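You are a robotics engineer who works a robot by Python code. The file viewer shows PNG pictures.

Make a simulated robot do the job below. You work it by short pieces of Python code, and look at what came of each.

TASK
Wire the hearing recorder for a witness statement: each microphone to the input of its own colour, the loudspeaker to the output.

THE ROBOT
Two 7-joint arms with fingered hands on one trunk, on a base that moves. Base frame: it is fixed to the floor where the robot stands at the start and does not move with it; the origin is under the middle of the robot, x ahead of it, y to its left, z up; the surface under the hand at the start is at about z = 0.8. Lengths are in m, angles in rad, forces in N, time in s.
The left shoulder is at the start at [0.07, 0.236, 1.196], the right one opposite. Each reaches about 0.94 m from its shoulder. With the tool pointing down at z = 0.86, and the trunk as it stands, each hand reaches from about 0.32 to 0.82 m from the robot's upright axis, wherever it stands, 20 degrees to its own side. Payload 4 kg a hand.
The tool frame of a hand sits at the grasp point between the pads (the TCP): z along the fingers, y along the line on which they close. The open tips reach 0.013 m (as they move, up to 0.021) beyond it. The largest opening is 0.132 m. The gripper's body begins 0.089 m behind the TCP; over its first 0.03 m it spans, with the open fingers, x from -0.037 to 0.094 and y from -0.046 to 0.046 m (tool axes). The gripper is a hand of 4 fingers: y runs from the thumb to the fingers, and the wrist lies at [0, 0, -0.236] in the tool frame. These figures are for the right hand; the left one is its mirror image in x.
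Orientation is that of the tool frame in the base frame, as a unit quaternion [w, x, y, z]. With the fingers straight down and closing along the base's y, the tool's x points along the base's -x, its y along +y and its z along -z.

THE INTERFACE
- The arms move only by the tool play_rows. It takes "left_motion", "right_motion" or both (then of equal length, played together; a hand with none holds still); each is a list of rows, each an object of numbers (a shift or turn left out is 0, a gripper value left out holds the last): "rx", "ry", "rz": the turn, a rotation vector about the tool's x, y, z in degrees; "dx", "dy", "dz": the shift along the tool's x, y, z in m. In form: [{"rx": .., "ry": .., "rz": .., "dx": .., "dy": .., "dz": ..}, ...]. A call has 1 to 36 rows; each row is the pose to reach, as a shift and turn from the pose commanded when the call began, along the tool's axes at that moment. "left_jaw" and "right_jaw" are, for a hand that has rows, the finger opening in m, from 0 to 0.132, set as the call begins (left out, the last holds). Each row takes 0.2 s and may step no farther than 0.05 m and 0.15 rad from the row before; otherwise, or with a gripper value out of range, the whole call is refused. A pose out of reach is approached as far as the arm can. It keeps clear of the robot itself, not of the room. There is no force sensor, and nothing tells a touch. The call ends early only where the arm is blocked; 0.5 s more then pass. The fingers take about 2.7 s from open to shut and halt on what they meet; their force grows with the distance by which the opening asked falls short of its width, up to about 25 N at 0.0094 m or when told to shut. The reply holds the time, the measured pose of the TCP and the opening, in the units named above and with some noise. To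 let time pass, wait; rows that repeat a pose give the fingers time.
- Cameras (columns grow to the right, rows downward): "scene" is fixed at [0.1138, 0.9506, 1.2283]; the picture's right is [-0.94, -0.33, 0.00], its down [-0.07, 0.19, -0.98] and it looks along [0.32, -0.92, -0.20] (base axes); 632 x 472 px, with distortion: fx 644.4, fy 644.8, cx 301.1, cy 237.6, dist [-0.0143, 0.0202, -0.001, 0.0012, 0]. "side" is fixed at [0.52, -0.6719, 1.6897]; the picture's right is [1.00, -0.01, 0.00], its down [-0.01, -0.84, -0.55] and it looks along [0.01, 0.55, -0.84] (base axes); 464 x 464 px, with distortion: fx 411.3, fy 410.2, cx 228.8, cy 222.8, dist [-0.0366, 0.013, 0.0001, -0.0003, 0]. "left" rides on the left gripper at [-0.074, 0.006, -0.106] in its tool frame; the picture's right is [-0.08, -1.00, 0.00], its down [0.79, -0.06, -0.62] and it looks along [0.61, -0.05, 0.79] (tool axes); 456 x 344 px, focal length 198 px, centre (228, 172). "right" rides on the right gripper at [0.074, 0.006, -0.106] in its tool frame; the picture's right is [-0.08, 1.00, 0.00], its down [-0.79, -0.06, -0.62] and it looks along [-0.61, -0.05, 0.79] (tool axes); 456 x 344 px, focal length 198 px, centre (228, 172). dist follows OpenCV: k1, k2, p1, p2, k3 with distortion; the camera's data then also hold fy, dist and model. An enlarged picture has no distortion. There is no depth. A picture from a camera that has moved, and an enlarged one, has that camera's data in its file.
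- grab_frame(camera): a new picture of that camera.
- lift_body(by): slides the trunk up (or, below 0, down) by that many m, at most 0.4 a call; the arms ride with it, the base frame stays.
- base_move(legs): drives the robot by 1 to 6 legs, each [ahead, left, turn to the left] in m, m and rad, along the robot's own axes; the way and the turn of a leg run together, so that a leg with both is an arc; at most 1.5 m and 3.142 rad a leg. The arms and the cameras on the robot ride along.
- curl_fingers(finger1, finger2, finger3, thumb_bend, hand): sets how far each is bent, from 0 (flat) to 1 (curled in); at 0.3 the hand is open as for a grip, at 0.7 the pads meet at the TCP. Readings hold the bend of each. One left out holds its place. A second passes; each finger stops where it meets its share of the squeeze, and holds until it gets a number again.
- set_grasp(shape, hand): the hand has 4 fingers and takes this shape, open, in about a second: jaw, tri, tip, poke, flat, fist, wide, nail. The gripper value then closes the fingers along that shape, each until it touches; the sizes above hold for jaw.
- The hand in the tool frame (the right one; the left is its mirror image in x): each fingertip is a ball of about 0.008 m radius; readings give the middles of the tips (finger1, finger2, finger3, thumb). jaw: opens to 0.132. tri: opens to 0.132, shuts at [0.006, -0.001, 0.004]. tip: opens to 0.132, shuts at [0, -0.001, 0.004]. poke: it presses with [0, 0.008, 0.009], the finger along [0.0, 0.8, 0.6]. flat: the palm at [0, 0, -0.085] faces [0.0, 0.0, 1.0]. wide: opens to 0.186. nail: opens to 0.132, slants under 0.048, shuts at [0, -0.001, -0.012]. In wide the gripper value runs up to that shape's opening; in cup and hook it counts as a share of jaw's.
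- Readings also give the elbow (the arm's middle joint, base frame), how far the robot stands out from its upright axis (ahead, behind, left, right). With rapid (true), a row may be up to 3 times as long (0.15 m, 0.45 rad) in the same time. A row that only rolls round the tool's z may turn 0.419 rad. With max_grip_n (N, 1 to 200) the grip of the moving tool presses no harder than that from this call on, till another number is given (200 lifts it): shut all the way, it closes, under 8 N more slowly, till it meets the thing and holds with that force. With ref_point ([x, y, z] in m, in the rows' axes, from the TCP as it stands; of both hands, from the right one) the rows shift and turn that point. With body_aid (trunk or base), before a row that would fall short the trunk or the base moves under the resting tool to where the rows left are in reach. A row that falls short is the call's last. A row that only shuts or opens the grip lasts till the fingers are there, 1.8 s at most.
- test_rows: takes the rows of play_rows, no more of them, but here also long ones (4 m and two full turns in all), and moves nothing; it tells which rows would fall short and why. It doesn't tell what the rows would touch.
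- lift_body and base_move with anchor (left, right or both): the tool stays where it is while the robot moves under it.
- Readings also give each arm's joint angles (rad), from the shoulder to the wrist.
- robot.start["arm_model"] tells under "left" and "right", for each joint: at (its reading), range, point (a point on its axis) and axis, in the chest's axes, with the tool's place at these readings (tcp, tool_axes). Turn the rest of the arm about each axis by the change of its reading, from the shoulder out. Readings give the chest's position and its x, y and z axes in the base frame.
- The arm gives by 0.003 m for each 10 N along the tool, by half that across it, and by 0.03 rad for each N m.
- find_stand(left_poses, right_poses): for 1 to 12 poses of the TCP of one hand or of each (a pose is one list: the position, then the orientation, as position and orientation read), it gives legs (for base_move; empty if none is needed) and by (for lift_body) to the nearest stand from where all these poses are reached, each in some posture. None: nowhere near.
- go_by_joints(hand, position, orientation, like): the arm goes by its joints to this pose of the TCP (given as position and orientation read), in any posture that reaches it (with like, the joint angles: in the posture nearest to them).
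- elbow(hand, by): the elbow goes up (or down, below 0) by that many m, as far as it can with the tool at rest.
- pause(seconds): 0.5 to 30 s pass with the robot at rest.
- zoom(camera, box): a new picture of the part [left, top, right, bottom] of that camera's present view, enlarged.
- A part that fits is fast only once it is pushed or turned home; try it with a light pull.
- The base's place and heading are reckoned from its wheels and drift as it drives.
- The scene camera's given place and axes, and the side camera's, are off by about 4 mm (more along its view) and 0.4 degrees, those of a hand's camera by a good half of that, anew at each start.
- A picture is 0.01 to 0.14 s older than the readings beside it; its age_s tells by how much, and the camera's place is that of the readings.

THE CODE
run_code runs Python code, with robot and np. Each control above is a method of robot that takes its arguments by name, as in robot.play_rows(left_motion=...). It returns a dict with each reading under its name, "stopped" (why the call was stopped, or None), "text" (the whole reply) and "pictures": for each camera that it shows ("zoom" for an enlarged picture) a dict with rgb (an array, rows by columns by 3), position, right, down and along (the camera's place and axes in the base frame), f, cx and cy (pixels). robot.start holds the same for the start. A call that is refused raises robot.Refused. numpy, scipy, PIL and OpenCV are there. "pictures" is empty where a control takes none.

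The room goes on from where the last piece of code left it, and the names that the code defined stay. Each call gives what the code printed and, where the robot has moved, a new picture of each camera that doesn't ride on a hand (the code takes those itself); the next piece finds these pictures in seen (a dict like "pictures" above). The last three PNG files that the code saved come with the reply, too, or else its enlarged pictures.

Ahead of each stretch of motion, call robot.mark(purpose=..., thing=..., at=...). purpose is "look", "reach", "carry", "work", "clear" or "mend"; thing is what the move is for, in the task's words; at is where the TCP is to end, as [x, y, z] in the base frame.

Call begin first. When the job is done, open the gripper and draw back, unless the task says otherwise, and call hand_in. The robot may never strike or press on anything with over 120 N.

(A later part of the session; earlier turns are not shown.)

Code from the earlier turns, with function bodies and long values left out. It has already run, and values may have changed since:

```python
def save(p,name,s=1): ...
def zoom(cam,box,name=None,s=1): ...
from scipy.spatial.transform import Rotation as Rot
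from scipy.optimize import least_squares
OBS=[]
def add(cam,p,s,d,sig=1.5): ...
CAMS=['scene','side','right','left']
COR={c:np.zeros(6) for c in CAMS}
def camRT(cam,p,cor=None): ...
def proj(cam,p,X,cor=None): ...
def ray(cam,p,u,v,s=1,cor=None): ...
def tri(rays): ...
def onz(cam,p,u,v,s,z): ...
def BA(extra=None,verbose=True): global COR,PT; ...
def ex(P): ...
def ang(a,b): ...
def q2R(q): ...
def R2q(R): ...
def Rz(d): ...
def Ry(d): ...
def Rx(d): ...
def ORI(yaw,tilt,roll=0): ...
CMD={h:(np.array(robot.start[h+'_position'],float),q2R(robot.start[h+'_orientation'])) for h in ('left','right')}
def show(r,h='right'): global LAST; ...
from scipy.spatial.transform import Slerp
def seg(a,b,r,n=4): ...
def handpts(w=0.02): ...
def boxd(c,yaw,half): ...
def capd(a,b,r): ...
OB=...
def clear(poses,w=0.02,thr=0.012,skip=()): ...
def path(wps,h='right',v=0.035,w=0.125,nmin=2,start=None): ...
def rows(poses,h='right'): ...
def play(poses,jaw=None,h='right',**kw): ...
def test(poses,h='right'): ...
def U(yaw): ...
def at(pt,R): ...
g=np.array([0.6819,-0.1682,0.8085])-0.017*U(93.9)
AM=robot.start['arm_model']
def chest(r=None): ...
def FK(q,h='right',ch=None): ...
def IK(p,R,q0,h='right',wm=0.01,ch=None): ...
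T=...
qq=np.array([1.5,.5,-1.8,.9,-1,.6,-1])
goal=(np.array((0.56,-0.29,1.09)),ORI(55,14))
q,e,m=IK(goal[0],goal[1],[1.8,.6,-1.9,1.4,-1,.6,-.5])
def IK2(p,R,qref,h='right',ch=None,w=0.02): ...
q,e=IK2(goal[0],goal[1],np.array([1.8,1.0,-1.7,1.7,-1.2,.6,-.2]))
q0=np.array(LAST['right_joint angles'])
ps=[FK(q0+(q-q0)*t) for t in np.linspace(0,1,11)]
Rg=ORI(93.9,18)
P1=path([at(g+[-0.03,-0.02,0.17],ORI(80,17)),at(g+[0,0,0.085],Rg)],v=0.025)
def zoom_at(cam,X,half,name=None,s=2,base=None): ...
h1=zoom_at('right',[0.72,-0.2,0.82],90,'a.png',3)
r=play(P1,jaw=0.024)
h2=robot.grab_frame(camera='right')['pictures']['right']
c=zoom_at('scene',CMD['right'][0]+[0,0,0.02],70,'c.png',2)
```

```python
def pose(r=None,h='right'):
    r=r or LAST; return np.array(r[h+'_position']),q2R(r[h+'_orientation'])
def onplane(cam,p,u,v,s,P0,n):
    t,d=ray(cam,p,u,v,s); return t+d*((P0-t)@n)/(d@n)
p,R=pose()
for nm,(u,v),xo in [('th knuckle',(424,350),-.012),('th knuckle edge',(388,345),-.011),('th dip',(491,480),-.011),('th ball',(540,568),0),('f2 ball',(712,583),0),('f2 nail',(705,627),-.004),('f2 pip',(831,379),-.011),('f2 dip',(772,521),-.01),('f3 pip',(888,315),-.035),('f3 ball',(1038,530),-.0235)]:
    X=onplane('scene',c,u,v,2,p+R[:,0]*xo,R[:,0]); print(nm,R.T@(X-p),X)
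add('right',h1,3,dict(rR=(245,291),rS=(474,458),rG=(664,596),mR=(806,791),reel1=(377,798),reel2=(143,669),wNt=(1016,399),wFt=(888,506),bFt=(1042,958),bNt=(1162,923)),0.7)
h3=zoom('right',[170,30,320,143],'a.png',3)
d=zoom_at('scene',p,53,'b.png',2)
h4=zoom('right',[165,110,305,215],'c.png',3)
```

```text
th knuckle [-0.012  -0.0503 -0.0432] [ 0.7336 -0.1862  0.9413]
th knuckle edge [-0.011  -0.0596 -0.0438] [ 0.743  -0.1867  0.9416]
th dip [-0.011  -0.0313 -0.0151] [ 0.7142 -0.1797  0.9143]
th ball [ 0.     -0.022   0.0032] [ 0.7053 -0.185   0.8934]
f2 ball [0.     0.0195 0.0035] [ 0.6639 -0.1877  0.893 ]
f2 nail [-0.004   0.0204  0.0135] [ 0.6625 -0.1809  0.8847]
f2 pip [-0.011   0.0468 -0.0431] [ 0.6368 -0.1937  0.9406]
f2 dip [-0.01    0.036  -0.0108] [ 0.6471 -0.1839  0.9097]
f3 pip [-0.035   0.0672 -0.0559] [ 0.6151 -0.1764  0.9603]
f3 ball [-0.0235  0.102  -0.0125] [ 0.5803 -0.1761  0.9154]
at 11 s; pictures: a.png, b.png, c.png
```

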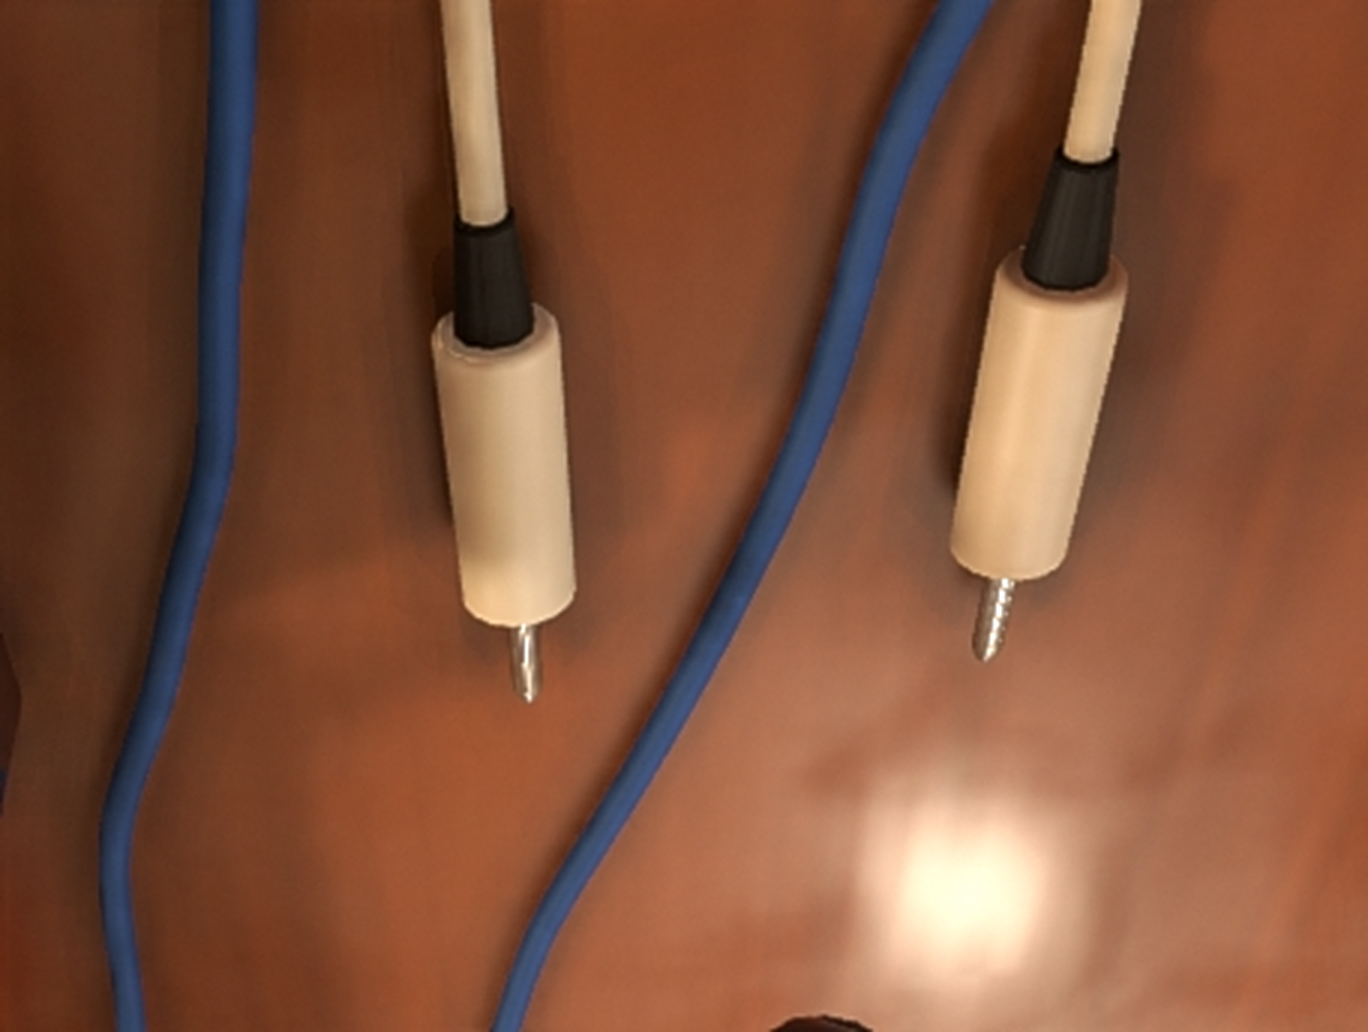

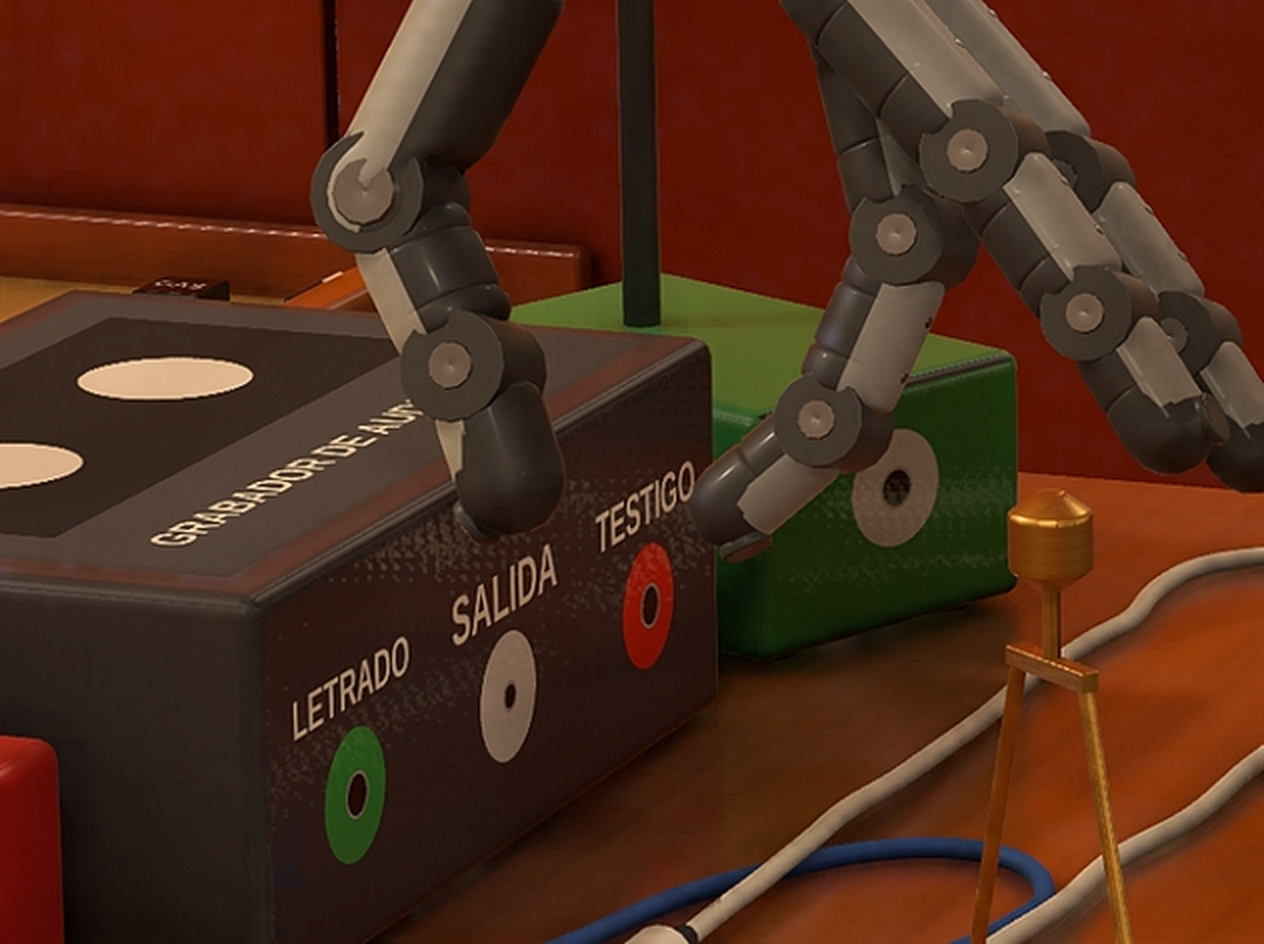

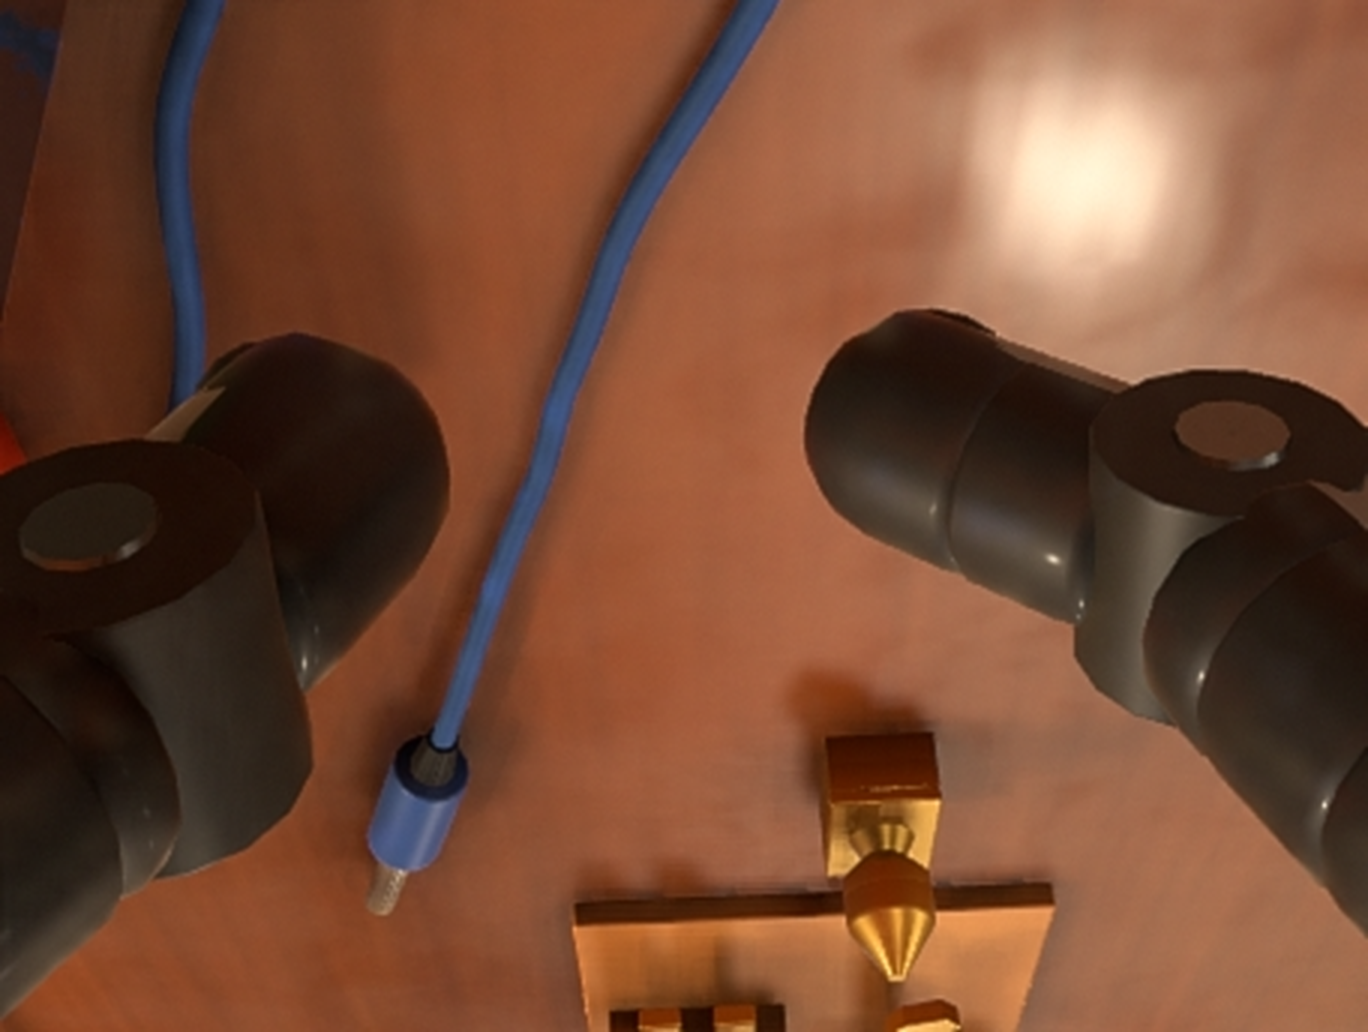

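```python
add('right',h3,3,dict(wFt=(529,699),wNt=(986,659)),1.5)
add('right',h4,3,dict(bNb=(442,750)),2)
BA(ex,verbose=False)
for c_ in CAMS: print(c_,COR[c_])
for n in ('wFt','wNt','rS','rG','rR','mR','mG','sp'): print(n,PT[n],[ (o[0],np.round(proj(o[0],o[1],PT[n])-[o[3],o[4]],1).tolist()) for o in OBS if o[2]==n])
zc=PT['wFt'][2]
for nm,pts in dict(wF=[(529,701),(520,594),(495,332),(484,215)],wN=[(986,661),(1005,549),(1066,272),(1088,152)]).items():
    q=np.array([onz('right',h3,u,v,3,zc) for u,v in pts]); print(nm,q,np.linalg.norm(np.diff(q,axis=0),axis=1),ang(q[2],q[1]),ang(q[3],q[0]))
print('dia',np.linalg.norm(onz('right',h3,447,470,3,zc)-onz('right',h3,569,459,3,zc)), 'pin',np.linalg.norm(onz('right',h3,511,660,3,zc)-onz('right',h3,541,658,3,zc)))
print('cam pos',h3['position'], p+R@np.array([.074,.006,-.106]))
# fingertips as the hand camera sees them
for nm,(u,v),t in (('th',(305,480),LAST['right_fingertips'][3]),('f2',(930,432),LAST['right_fingertips'][1])):
    print(nm,proj('right',h4,p+R@np.array(t))*3,(u,v))
print(robot.grab_frame(camera='side')['text'])
```

```text
scene [-0.0005 -0.0002  0.0023 -0.003   0.0032 -0.0037]
side [ 0.0022  0.0005 -0.0002 -0.0054 -0.0011 -0.0043]
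right [-0.0006 -0.0002 -0.0006 -0.0006  0.0006 -0.0016]
left [ 0.0007 -0.0001  0.0019 -0.0003 -0.0006  0.002 ]
wFt [ 0.6813 -0.1566  0.8059] [('scene', [0.5, 0.2]), ('side', [0.3, 0.0]), ('side', [0.3, 0.2]), ('right', [0.0, 0.1]), ('right', [0.2, 0.0]), ('right', [0.2, 0.2])]
wNt [ 0.6309 -0.1611  0.8061] [('scene', [0.7, -0.1]), ('side', [0.4, 0.3]), ('right', [0.3, -0.2]), ('right', [-0.1, -0.1]), ('right', [-0.4, 0.3])]
rS [ 0.742  -0.2536  0.8319] [('scene', [0.1, 0.1]), ('side', [0.2, 0.1]), ('right', [0.1, -0.0]), ('right', [0.0, -0.1])]
rG [ 0.739  -0.1897  0.8319] [('scene', [0.6, 0.4]), ('side', [0.1, -0.6]), ('side', [-0.1, 0.1]), ('right', [0.2, 0.1]), ('right', [-0.4, 0.0])]
rR [ 0.7451 -0.3175  0.8319] [('scene', [0.2, 0.0]), ('side', [0.0, 0.4]), ('side', [0.2, -0.5]), ('right', [0.0, 0.2]), ('right', [0.1, -0.1])]
mR [ 0.7651 -0.1023  0.8319] [('scene', [0.4, 0.2]), ('scene', [0.7, 0.3]), ('side', [0.3, -0.7]), ('side', [0.1, 0.0]), ('right', [-0.3, 0.3])]
mG [ 0.7374 -0.4143  0.8319] [('scene', [-0.4, -0.2]), ('side', [0.0, 0.0]), ('right', [-0.1, -0.4])]
sp [ 0.5025 -0.404   0.8318] [('scene', [-0.8, -0.4]), ('right', [-0.0, -0.2])]
wF [[ 0.6813 -0.1564  0.8059]
 [ 0.6823 -0.1701  0.8059]
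 [ 0.6844 -0.198   0.8059]
 [ 0.6852 -0.2084  0.8059]] [0.0138 0.028  0.0104] 94.41651475331295 94.25168823478968
wN [[ 0.6307 -0.1608  0.8059]
 [ 0.6316 -0.1746  0.8059]
 [ 0.6321 -0.2028  0.8059]
 [ 0.6327 -0.213   0.8059]] [0.0138 0.0282 0.0102] 91.05628677948488 92.1723489117018
dia 0.0121933827917798 pin 0.003307754034276001
cam pos [ 0.6837 -0.2879  0.9746] [ 0.6843 -0.2911  0.9739]
th [287.4438 465.0166] (305, 480)
f2 [903.9847 413.8193] (930, 432)
taken
at 11 s; pictures: none, as the robot has not moved
```

```python
def rawRT(pc):
    Rr=np.array([pc['right'],pc['down'],pc['along']]).T; U_,_,Vt=np.linalg.svd(Rr); return U_@Vt,np.array(pc['position'])
CT={}
for h in ('left','right'):
    p0,R_=pose(robot.start,h); Rc,tc=rawRT(robot.start['pictures'][h]); CT[h]=(R_.T@Rc,R_.T@(tc-p0)); print(h,CT[h][1],CT[h][0].T.round(4).tolist())
def toolpose(pc,h='right'):
    Rc,tc=rawRT(pc); Rt=Rc@CT[h][0].T; return tc-Rt@CT[h][1],Rt
for pc in (h2,h3,h4,robot.grab_frame(camera='right')['pictures']['right']):
    a,B=toolpose(pc); print(a,(a-CMD['right'][0])*1e3,Rot.from_matrix(B@CMD['right'][1].T).as_rotvec(degrees=True))
print(LAST['right_orientation'],R2q(CMD['right'][1]))
a,B=toolpose(h1); print(a,(a-goal[0])*1e3,Rot.from_matrix(B@goal[1].T).as_rotvec(degrees=True))
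```

```text
left [-0.0741  0.0059 -0.1062] [[-0.0787, -0.9969, -0.0015], [0.7845, -0.061, -0.6172], [0.6152, -0.0498, 0.7868]]
right [ 0.0731  0.0069 -0.1061] [[-0.079, 0.9969, 0.0027], [-0.7845, -0.0605, -0.6171], [-0.615, -0.0509, 0.7869]]
[ 0.6833 -0.1852  0.8965] [ 0.694   1.4032 -1.2434] [ 0.135  -0.1016  0.2404]
[ 0.6833 -0.1852  0.8965] [ 0.694   1.4032 -1.2434] [ 0.135  -0.1016  0.2404]
[ 0.6833 -0.1852  0.8965] [ 0.694   1.4032 -1.2434] [ 0.135  -0.1016  0.2404]
[ 0.6833 -0.1852  0.8965] [ 0.694   1.4032 -1.2434] [ 0.135  -0.1016  0.2404]
[-0.109, 0.722, -0.674, -0.115] [np.float64(-0.10678784860002971), np.float64(0.721761420476894), np.float64(-0.6742319408473266), np.float64(-0.11431577863007512)]
[ 0.5612 -0.2894  1.0881] [ 1.183   0.6397 -1.86  ] [0.117  0.4374 0.0995]
at 11 s; pictures: none, as the robot has not moved
```

```python
Rg=ORI(94.3,18,-2.5); g=np.array([0.6823,-0.1701,0.8100])-0.016*U(94.3)+[-0.0028,0,0]
P=path([at(g+[-0.001,0,0.055],Rg),at(g,Rg)],v=0.015)
print(len(P))
r=play(P,jaw=0.019)
def now(h='right'):
    pc=robot.grab_frame(camera=h)['pictures'][h]; a,B=toolpose(pc,h)
    print('now',a,'err',((a-CMD[h][0])*1e3).round(2),Rot.from_matrix(B@CMD[h][1].T).as_rotvec(degrees=True).round(2)); return a,B,pc
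a,B,pc=now()
h4=zoom('right',[175,110,285,193],'a.png',3)
d=zoom_at('scene',g+[0.015,0,0.025],53,'b.png',2)
```

```text
7
t 12.9 stopped None pos [ 0.6803 -0.1894  0.8175] err mm [ 0.18 -1.91  3.25] rot err deg [0.22 0.26 0.03] w 0.019
 bend [0.01, 0.65, 0.01, 0.64] tips [[0.0224, 0.1001, -0.0109], [-0.0002, 0.0171, 0.0046], [-0.0233, 0.1016, -0.0114], [-0.0006, -0.0185, 0.003]] 
 q [1.705, 0.415, -2.217, 1.058, -0.833, 0.607, -0.827] elbow [0.3983, -0.3521, 1.2168] chest [0.004, -0.001, 1.1938]
now [ 0.6809 -0.1873  0.8153] err [0.74 0.22 1.08] [0.1  0.27 0.06]
at 13 s; pictures: scene, side, a.png, b.png
```

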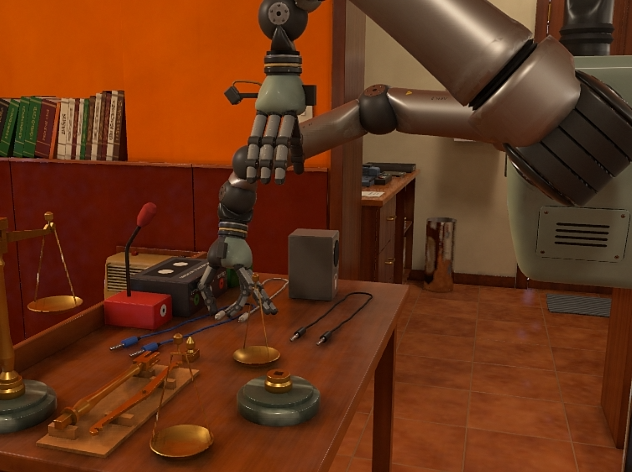

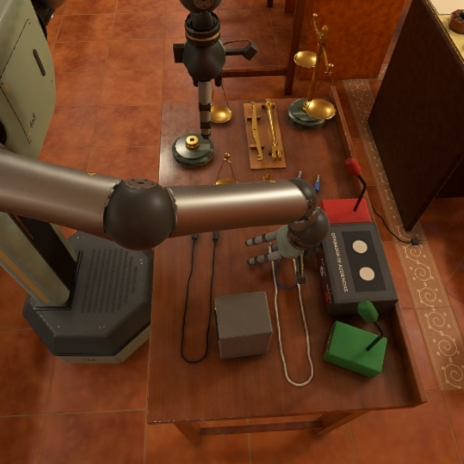

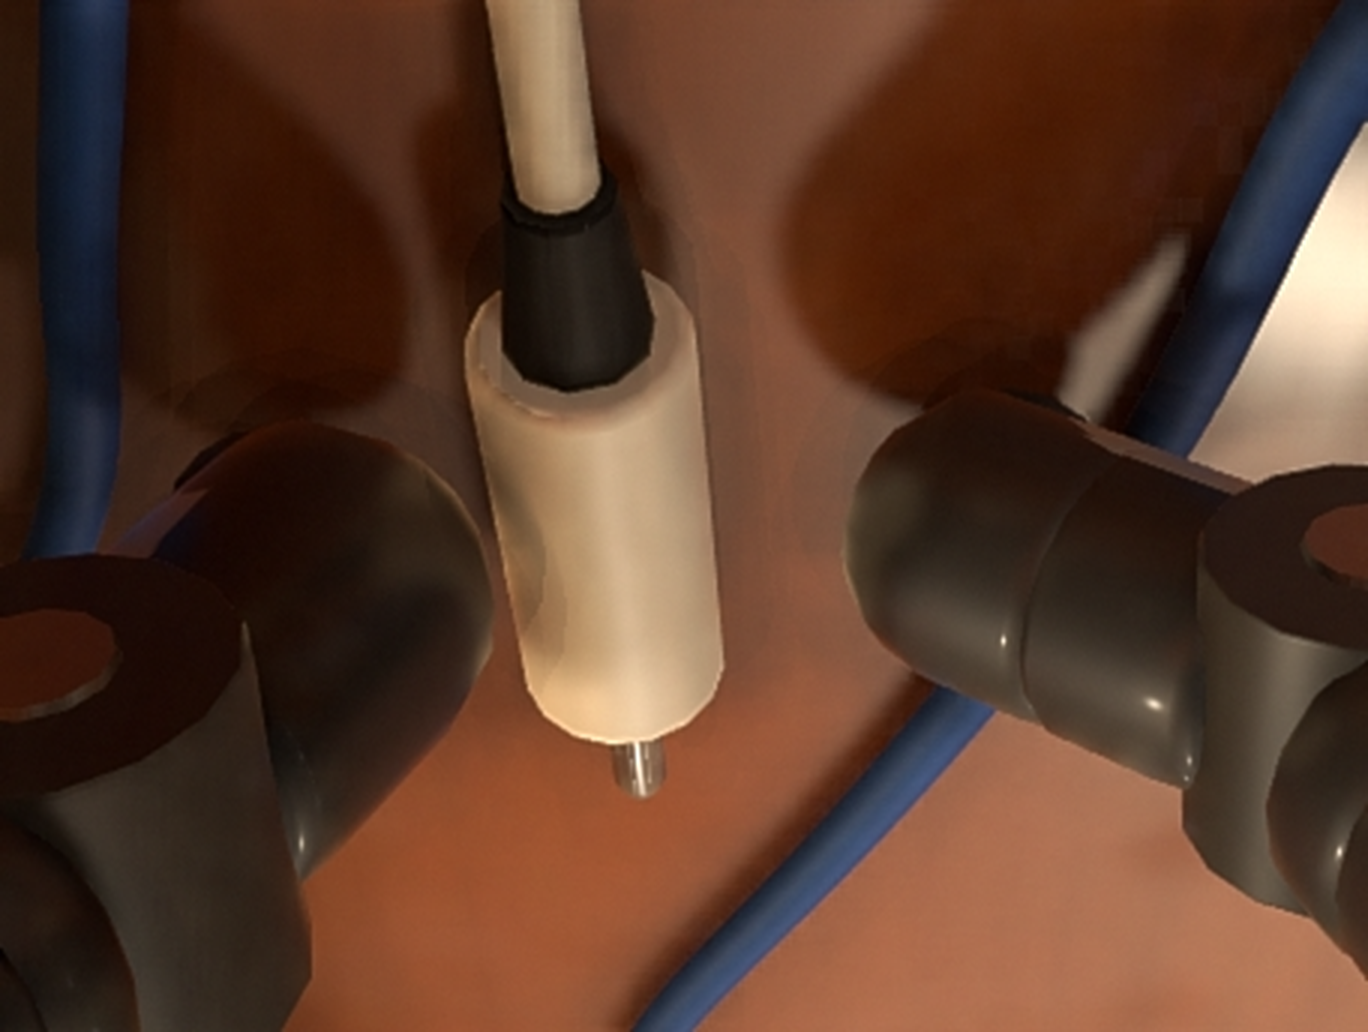

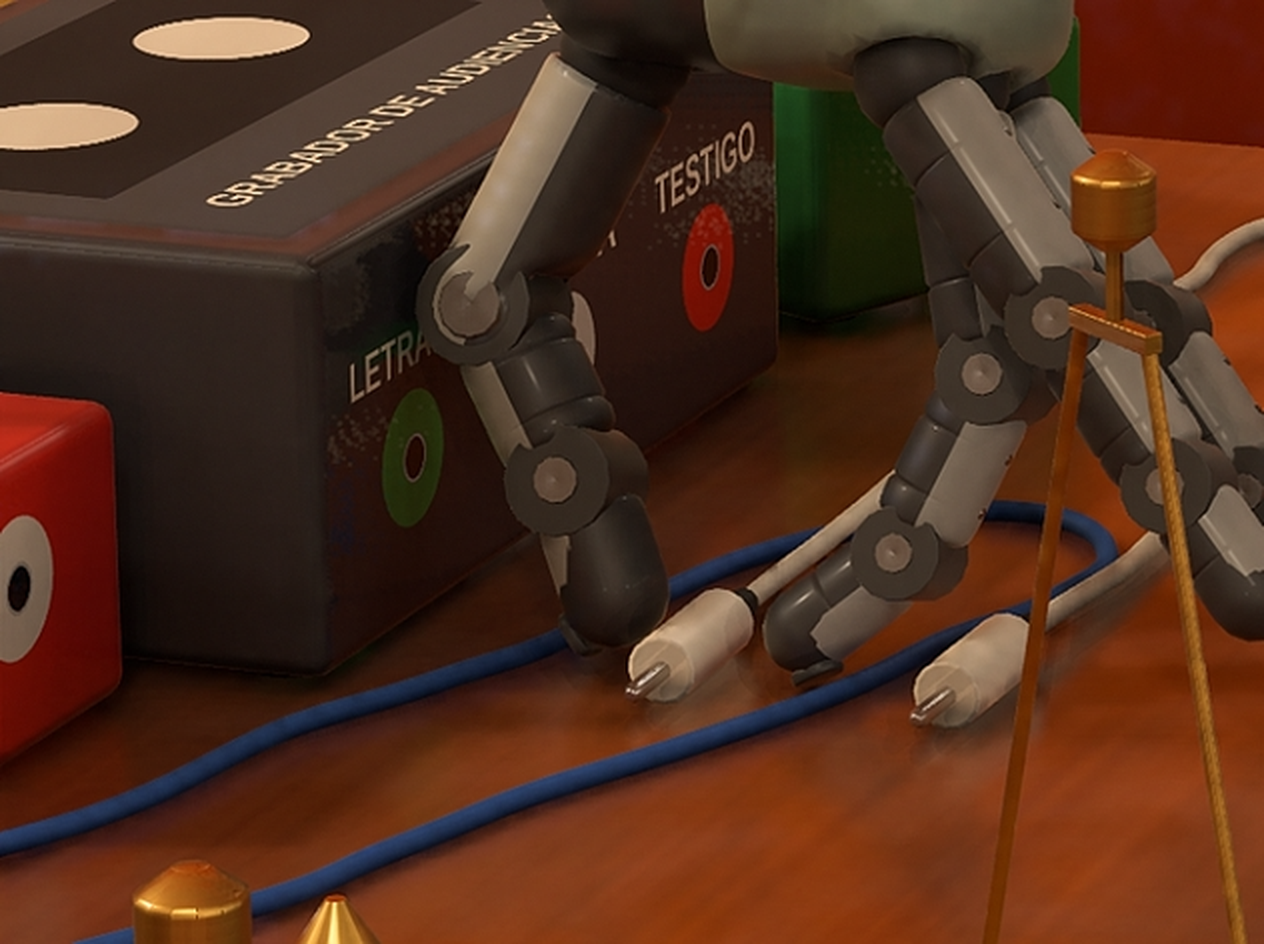

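```python
p0,R_=CMD['right']
r=play([(p0+[0.0005,0,-0.002],R_)]*1)
r=play([CMD['right']],jaw=0.0,max_grip_n=15)
a,B,pc=now()
h4=zoom('right',[175,110,285,193],'a.png',3)
d=zoom_at('scene',g+[0.015,0,0.025],53,'b.png',2)
```

```text
t 13.4 stopped None pos [ 0.6804 -0.1866  0.8165] err mm [-0.22  0.89  4.25] rot err deg [0.22 0.26 0.03] w 0.0214
 bend [0.01, 0.64, 0.01, 0.64] tips [[0.0224, 0.1001, -0.0109], [0.0004, 0.0178, 0.0047], [-0.0233, 0.1016, -0.0114], [-0.0006, -0.0185, 0.003]] 
 q [1.703, 0.41, -2.218, 1.049, -0.833, 0.613, -0.829] elbow [0.3977, -0.3515, 1.2176] chest [0.0038, -0.001, 1.1937]
t 14.5 stopped None pos [ 0.6802 -0.1868  0.8167] err mm [-0.42  0.69  4.45] rot err deg [0.22 0.26 0.03] w 0.008
 bend [0.01, 0.68, 0.01, 0.67] tips [[0.0224, 0.1001, -0.0109], [0.0004, 0.0121, 0.0051], [-0.0233, 0.1016, -0.0114], [-0.0002, -0.0141, 0.0026]] 
 q [1.703, 0.41, -2.218, 1.047, -0.833, 0.614, -0.829] elbow [0.3977, -0.3515, 1.2176] chest [0.0034, -0.0017, 1.194]
now [ 0.6811 -0.1873  0.8148] err [0.47 0.21 2.6 ] [0.16 0.4  0.05]
at 15 s; pictures: scene, side, a.png, b.png
```

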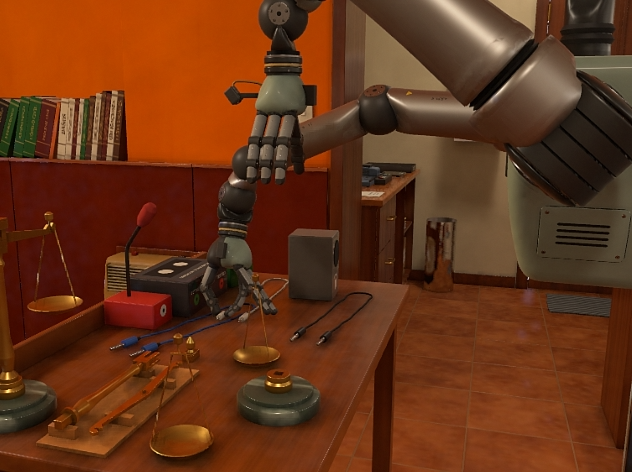

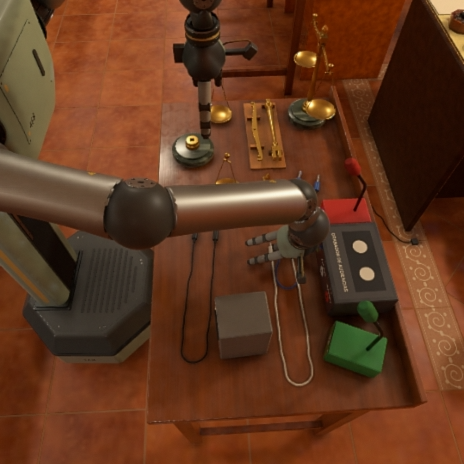

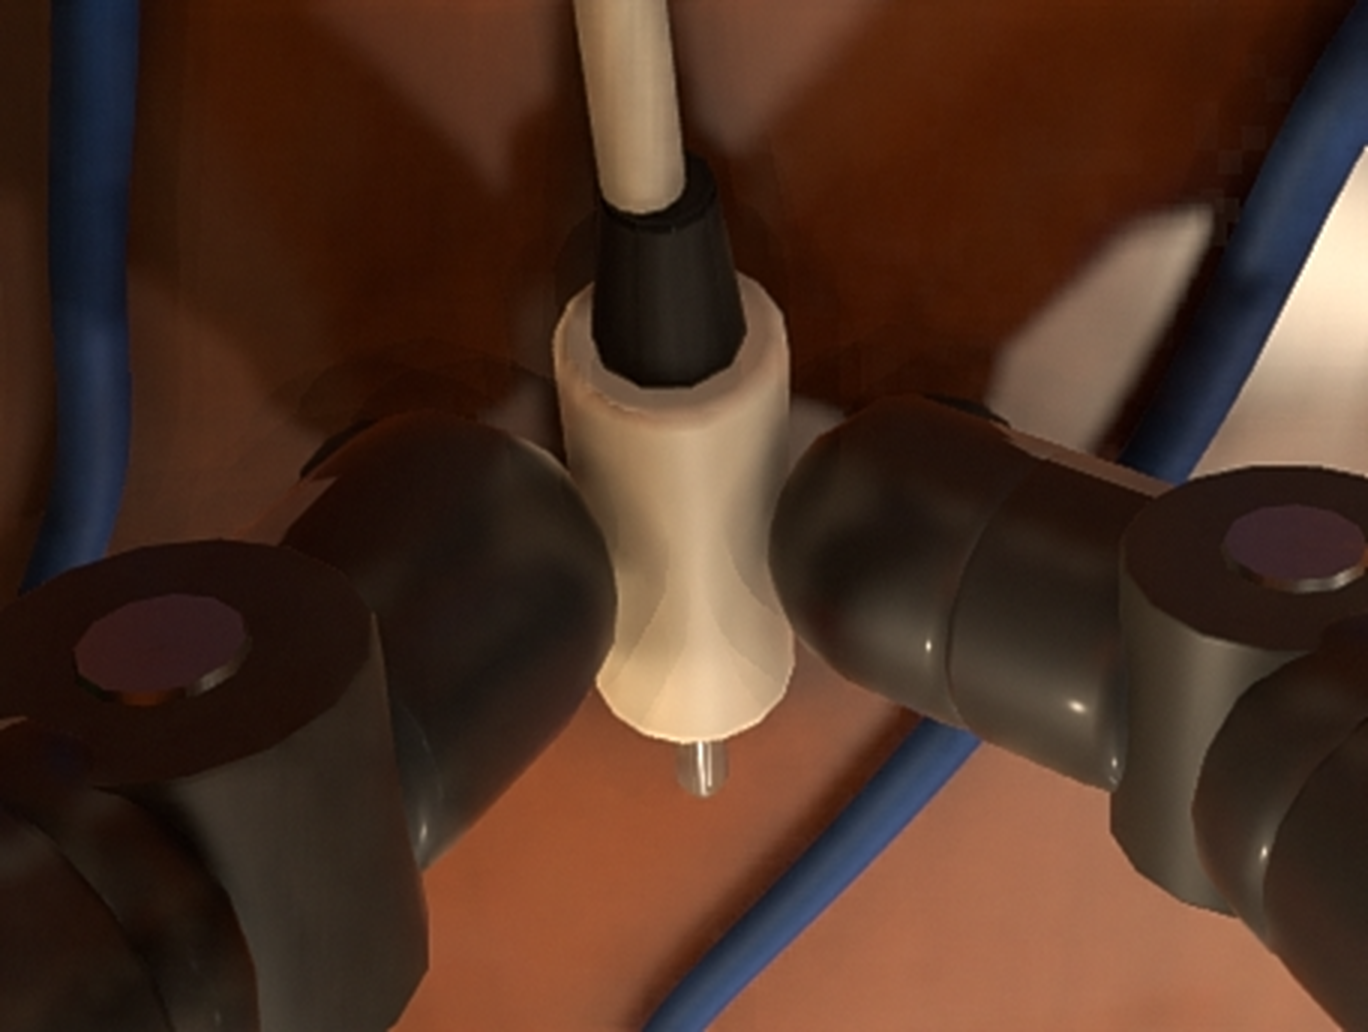

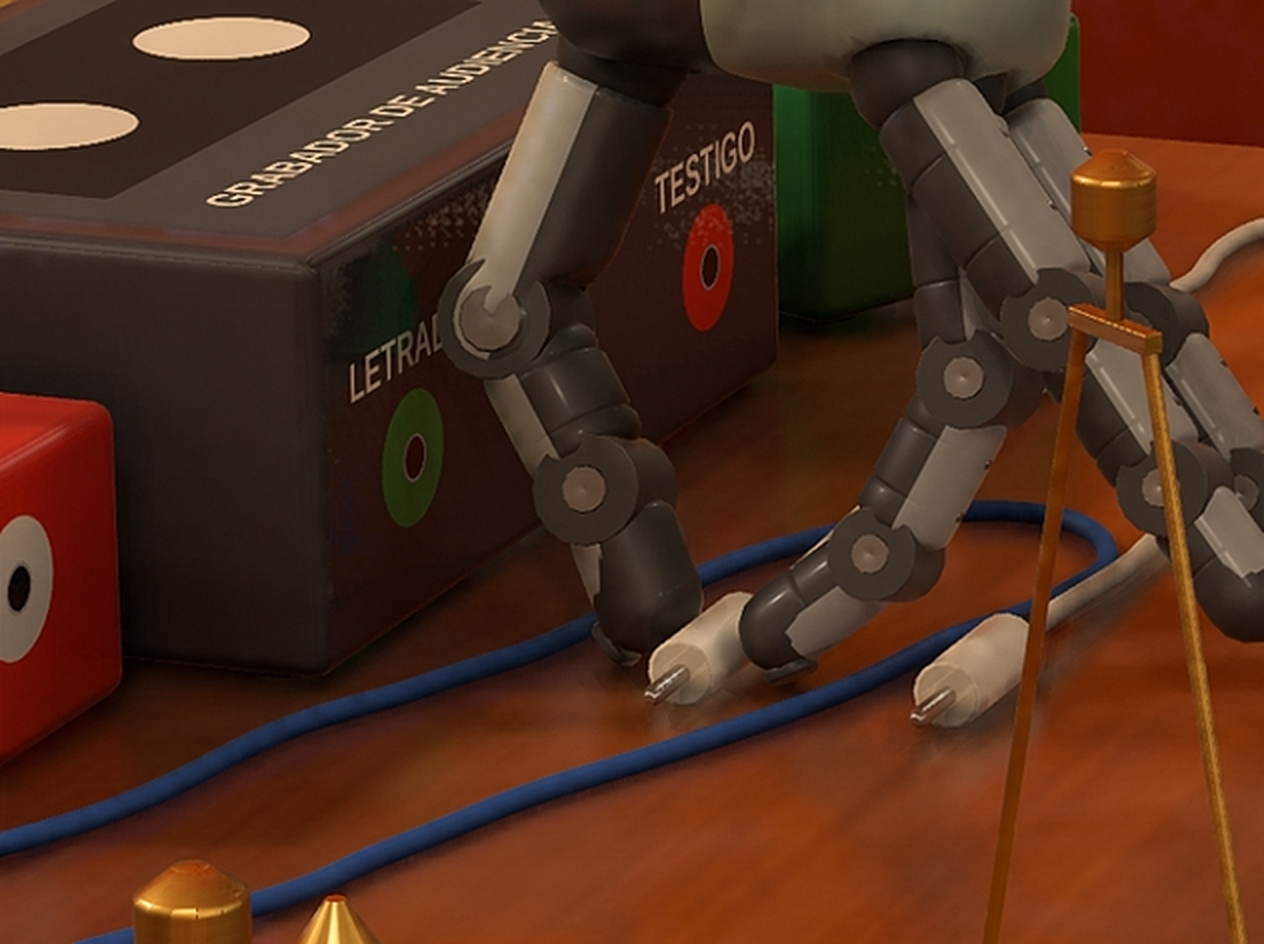

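```python
Rin=ORI(2.6,18,22)
robot.mark(purpose='carry',thing='white plug to the output (SALIDA)',at=(PT['rS']-0.04*U(2.6)).round(3).tolist())
p0,R_=CMD['right']
r=play([(p0+[0,0,z],R_) for z in (0.004,0.010,0.018,0.026,0.032)])
a,B,pc=now()
h4=zoom('right',[175,110,285,193],'a.png',3)
d=zoom_at('scene',a+[0.015,0,0.01],53,'b.png',2)
```

```text
t 16.0 stopped None pos [ 0.681  -0.1874  0.8446] err mm [0.38 0.09 0.35] rot err deg [0.23 0.1  0.  ] w 0.0067
 bend [0.23, 0.7, 0.23, 0.68] tips [[0.0232, 0.0809, 0.0023], [-0.0002, 0.0092, 0.0048], [-0.023, 0.0815, 0.0029], [0.0002, -0.0126, 0.0031]] 
 q [1.759, 0.428, -2.208, 1.091, -0.873, 0.62, -0.824] elbow [0.3956, -0.358, 1.2329] chest [0.0052, -0.0013, 1.1929]
now [ 0.682  -0.1867  0.8429] err [ 1.42  0.82 -1.35] [0.03 0.32 0.03]
at 16 s; pictures: scene, side, a.png, b.png
```

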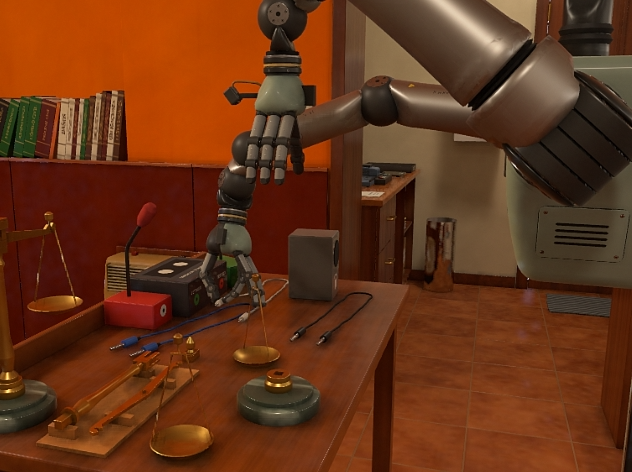

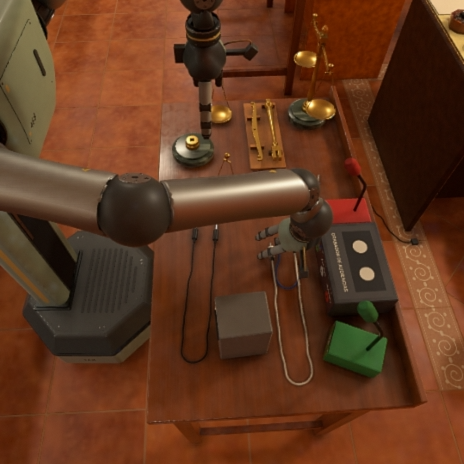

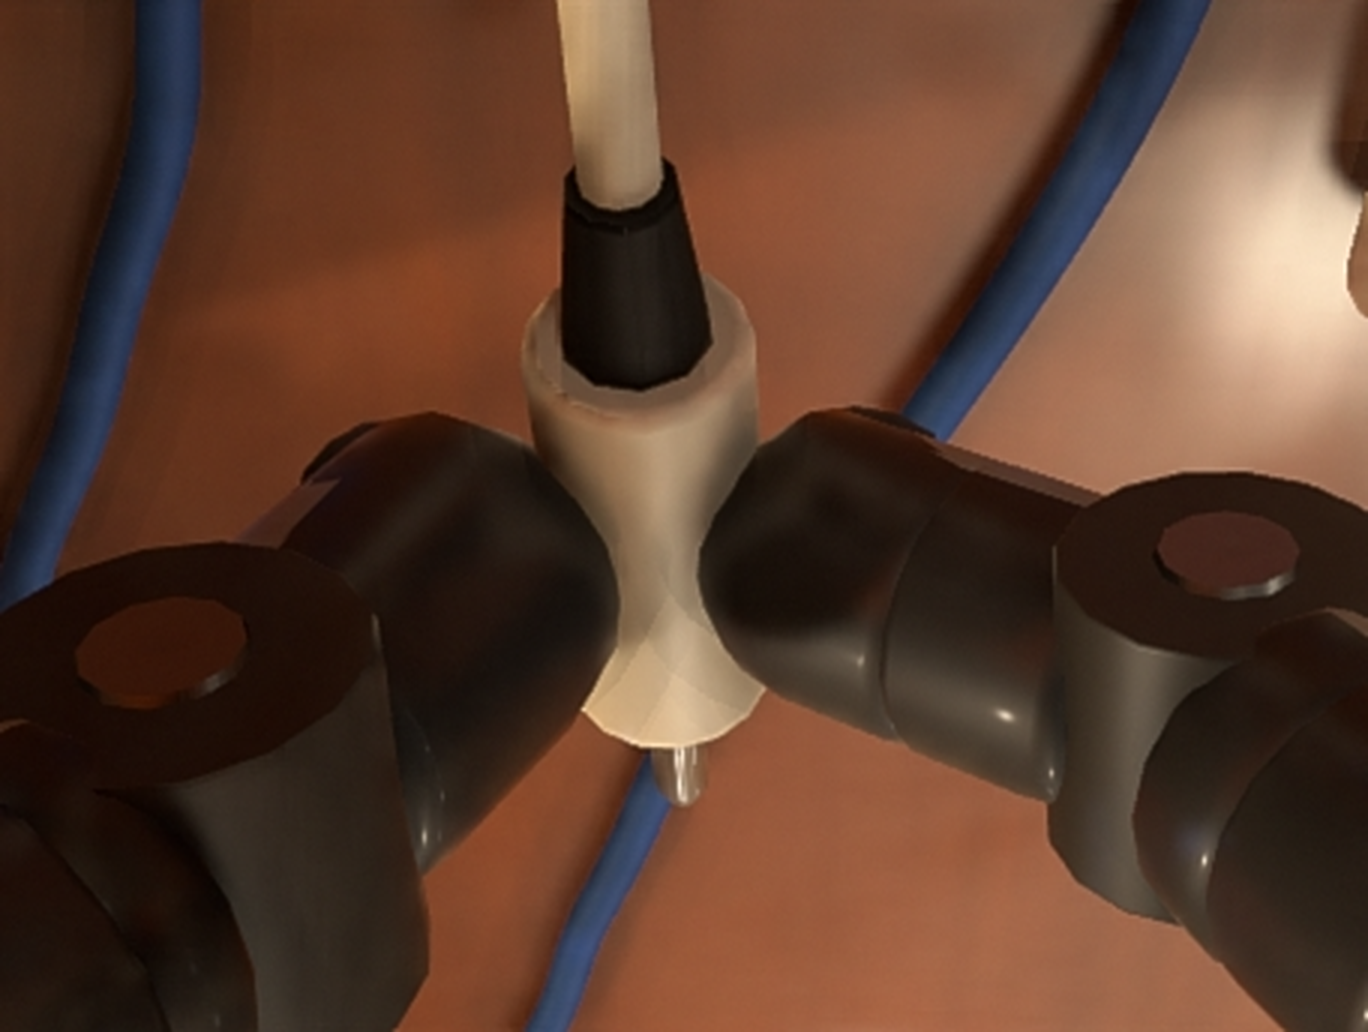

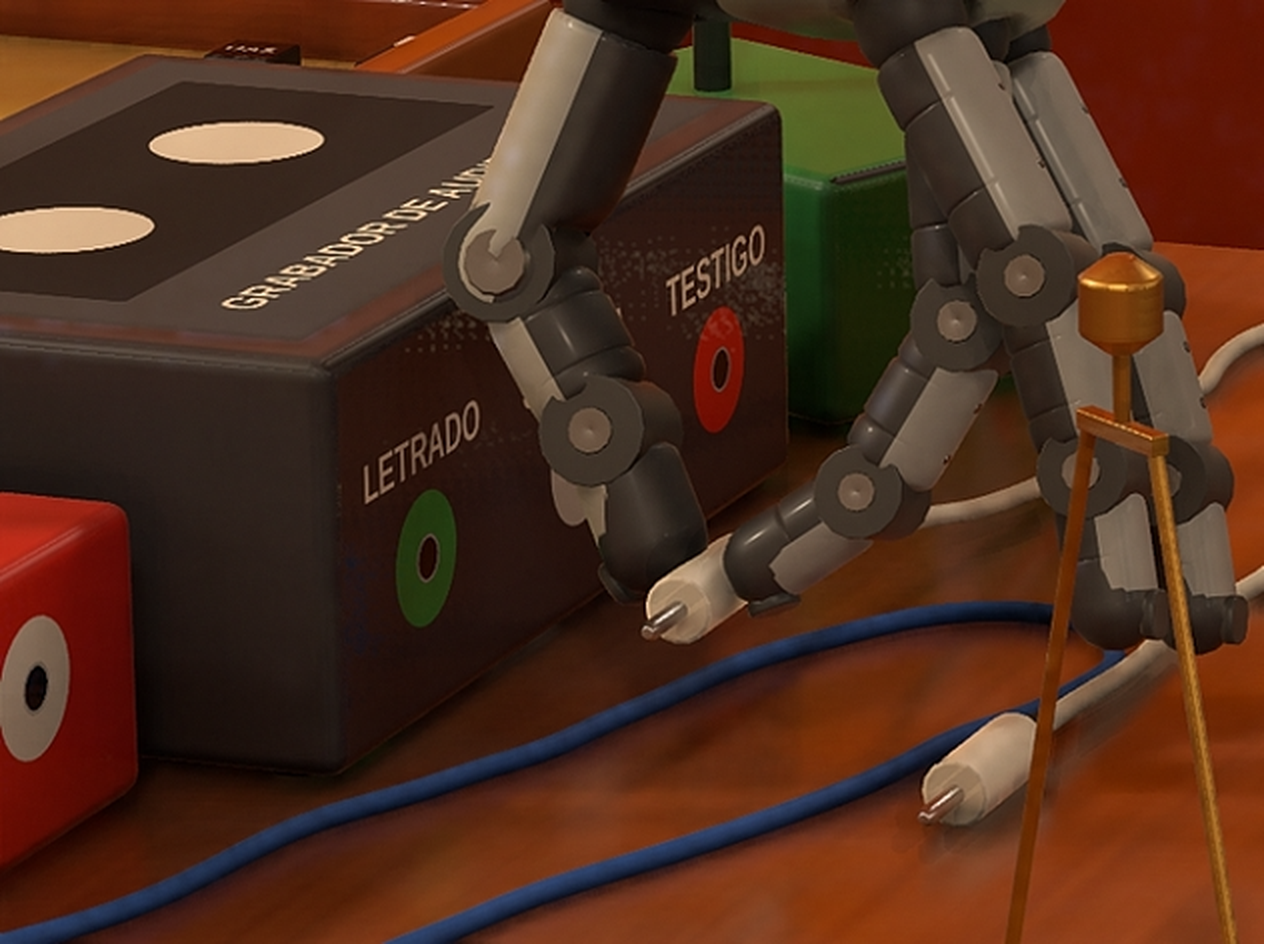

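```python
def fitplug(obs,X0,d0,verbose=True):
    """obs: (cam,pic,scale,dist behind the pin's tip,u,v,sigma_px_displayed)"""
    def un(x):
        d=np.array([np.cos(x[4])*np.cos(x[3]),np.cos(x[4])*np.sin(x[3]),np.sin(x[4])]); return x[:3],d
    def f(x):
        X,d=un(x); return np.concatenate([(proj(c,p,X-L*d)*s-[u,v])/sg for c,p,s,L,u,v,sg in obs])
    s=least_squares(f,np.r_[X0,np.arctan2(d0[1],d0[0]),np.arcsin(d0[2])],x_scale=[1e-3]*3+[.02]*2)
    X,d=un(s.x)
    if verbose: print('tip',X,'yaw,pitch',np.degrees(s.x[3:]).round(2),'res',s.fun.round(1))
    return X,d
X,dv=fitplug([('right',h4,3,0.0005,684,790,5),('right',h4,3,0.0418,640,345,5),('right',h4,3,0.052,621,190,4),('scene',d,2,0.0,648,632,3),('scene',d,2,0.0138,679,612,3)],a+[0,0.03,-0.008],U(94))
TIP=B.T@(X-a); AX=B.T@dv; print(TIP,AX)
def handpts(w=0.02,spare='out'):
    S={}
    S['f2']=seg([0,w/2+.0075,.0048],[0,w/2+.0237,-.0108],.0085,3)+seg([0,w/2+.0237,-.0108],[0,w/4+.041,-.043],.0105,3)+seg([0,w/4+.041,-.043],[0,.03,-.085],.011)+[(np.array([0,w/2+.008,.0125]),.002)]
    S['th']=seg([0,-w/2-.0097,.0035],[0,-w/2-.019,-.015],.0097,3)+seg([0,-w/2-.019,-.015],[0,-w*.3-.043,-.043],.011,3)+seg([0,-w*.3-.043,-.043],[0,-.028,-.085],.0115)
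    for n,x in (('f1',.0235),('f3',-.0235)):
        S[n]=[]
        if spare in('out','both'): S[n]+=seg([x,.102,-.0125],[x,.089,-.03],.008,3)+seg([x,.089,-.03],[x,.067,-.056],.0105,3)+seg([x,.067,-.056],[x,.03,-.085],.011)
        if spare in('in','both'): S[n]+=seg([x,.081,.0025],[x,.076,-.019],.008,3)+seg([x,.076,-.019],[x,.06,-.05],.0105,3)+seg([x,.06,-.05],[x,.03,-.085],.011)
    S['palm']=[(np.array([x,y,z]),.025) for x in(-.015,.015) for y in(-.023,.023) for z in(-.11,-.125)]
    S['box']=[(np.array([-.05,y,z]),.011) for y in(-.005,.005) for z in(-.108,-.125)]
    S['cam']=[(np.array([.082,y,-.116]),.015) for y in (0,.012)]+[(np.array([.075,.006,-.138]),.005)]
    S['wrist']=seg([0,0,-.15],[0,0,-.2],.032,3)+[(np.array([0,0,-.236]),.043)]
    return S
def clear(poses,w=0.02,thr=0.012,skip=(),spare='both',h='right'):
    S=handpts(w,spare); res={}; M=np.array([1 if h=='right' else -1,1,1])
    for n,L in S.items():
        C=np.array([c*M for c,_ in L]); rr=np.array([x for _,x in L])
        X=np.concatenate([p+C@R.T for p,R in poses]); rr=np.tile(rr,len(poses))
        for o,f in OB.items():
            if o in skip: continue
            dd=f(X)-rr; i=dd.argmin()
            if dd[i]<thr: res[(n,o)]=(round(float(dd[i]),4),int(i//len(C)))
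    return res
def align(Rnom,ax,want):
    """smallest turn of Rnom that puts the tool-frame axis ax along want"""
    v=Rnom@ax; k=np.cross(v,want); s=np.linalg.norm(k)
    return Rot.from_rotvec(k/max(s,1e-9)*np.arctan2(s,v@want)).as_matrix()@Rnom
def tipat(X,R): return (np.array(X)-R@TIP,R)
n=U(2.65)
for ph in (30,35,40):
    Rin=align(ORI(2.65,18,ph),AX,n)
    print(ph,clear([tipat(PT['rS']+s*n,Rin) for s in (-0.015,0,0.0138)],0.006,0.025))
```

```text
tip [ 0.6801 -0.1572  0.8341] yaw,pitch [93.9  -0.18] res [ 0.4  0.1 -0.4 -0.5  0.2  0.2 -0.4  0.5 -0.2 -0.8]
[-0.0254  0.0001  0.0175] [-0.9497 -0.0072  0.3131]
30 {('f2', 'rec'): (0.0055, 2), ('th', 'table'): (0.0203, 0), ('th', 'rec'): (0.0045, 2), ('f3', 'rec'): (-0.0019, 2), ('palm', 'spk'): (0.0249, 0)}
35 {('f2', 'rec'): (0.0055, 2), ('th', 'table'): (0.0191, 0), ('th', 'rec'): (0.0045, 2), ('f3', 'rec'): (0.0034, 2), ('palm', 'spk'): (0.0243, 0), ('cam', 'spk'): (0.019, 1), ('wrist', 'spk'): (0.0231, 0)}
40 {('f2', 'rec'): (0.0055, 2), ('th', 'table'): (0.0179, 0), ('th', 'rec'): (0.0045, 2), ('f3', 'rec'): (0.0083, 2), ('palm', 'rec'): (0.0208, 2), ('palm', 'spk'): (0.0238, 0), ('cam', 'spk'): (0.0125, 1), ('wrist', 'spk'): (0.0181, 0)}
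at 16 s; pictures: none, as the robot has not moved
```

```python
Rin=align(ORI(2.65,18,38),AX,n)
Rm=Slerp([0,1],Rot.from_matrix([CMD['right'][1],Rin]))(0.55).as_matrix()
P=path([((0.676,-0.228,0.852),Rm),tipat(PT['rS']-0.010*n,Rin)],w=0.12)
print(len(P),clear(P,0.006,0.015)); test(P+[tipat(PT['rS']+0.014*n,Rin)])
if min([v[0] for v in clear(P,0.006,0.015).values()]+[1])>0.003:
    r=play(P)
a,B,pc=now()
h4=zoom('right',[175,110,285,193],'a.png',3)
d=zoom_at('scene',PT['rS']-0.02*n,53,'b.png',2)
e=zoom_at('side',PT['rS']-0.02*n,39,'c.png',2)
```

```text
16 {('th', 'rec'): (0.0064, 0), ('f3', 'rec'): (0.0141, 15), ('cam', 'spk'): (-0.001, 9)}
every row is in reach
right fingertips at the last pose, as now bent (base frame): [[0.702, -0.192, 0.878], [0.727, -0.25, 0.841], [0.746, -0.199, 0.89], [0.728, -0.268, 0.829]]
now [ 0.682  -0.1867  0.8429] err [ 1.42  0.82 -1.35] [0.03 0.32 0.03]
at 16 s; pictures: scene, side, a.png, b.png, c.png
```

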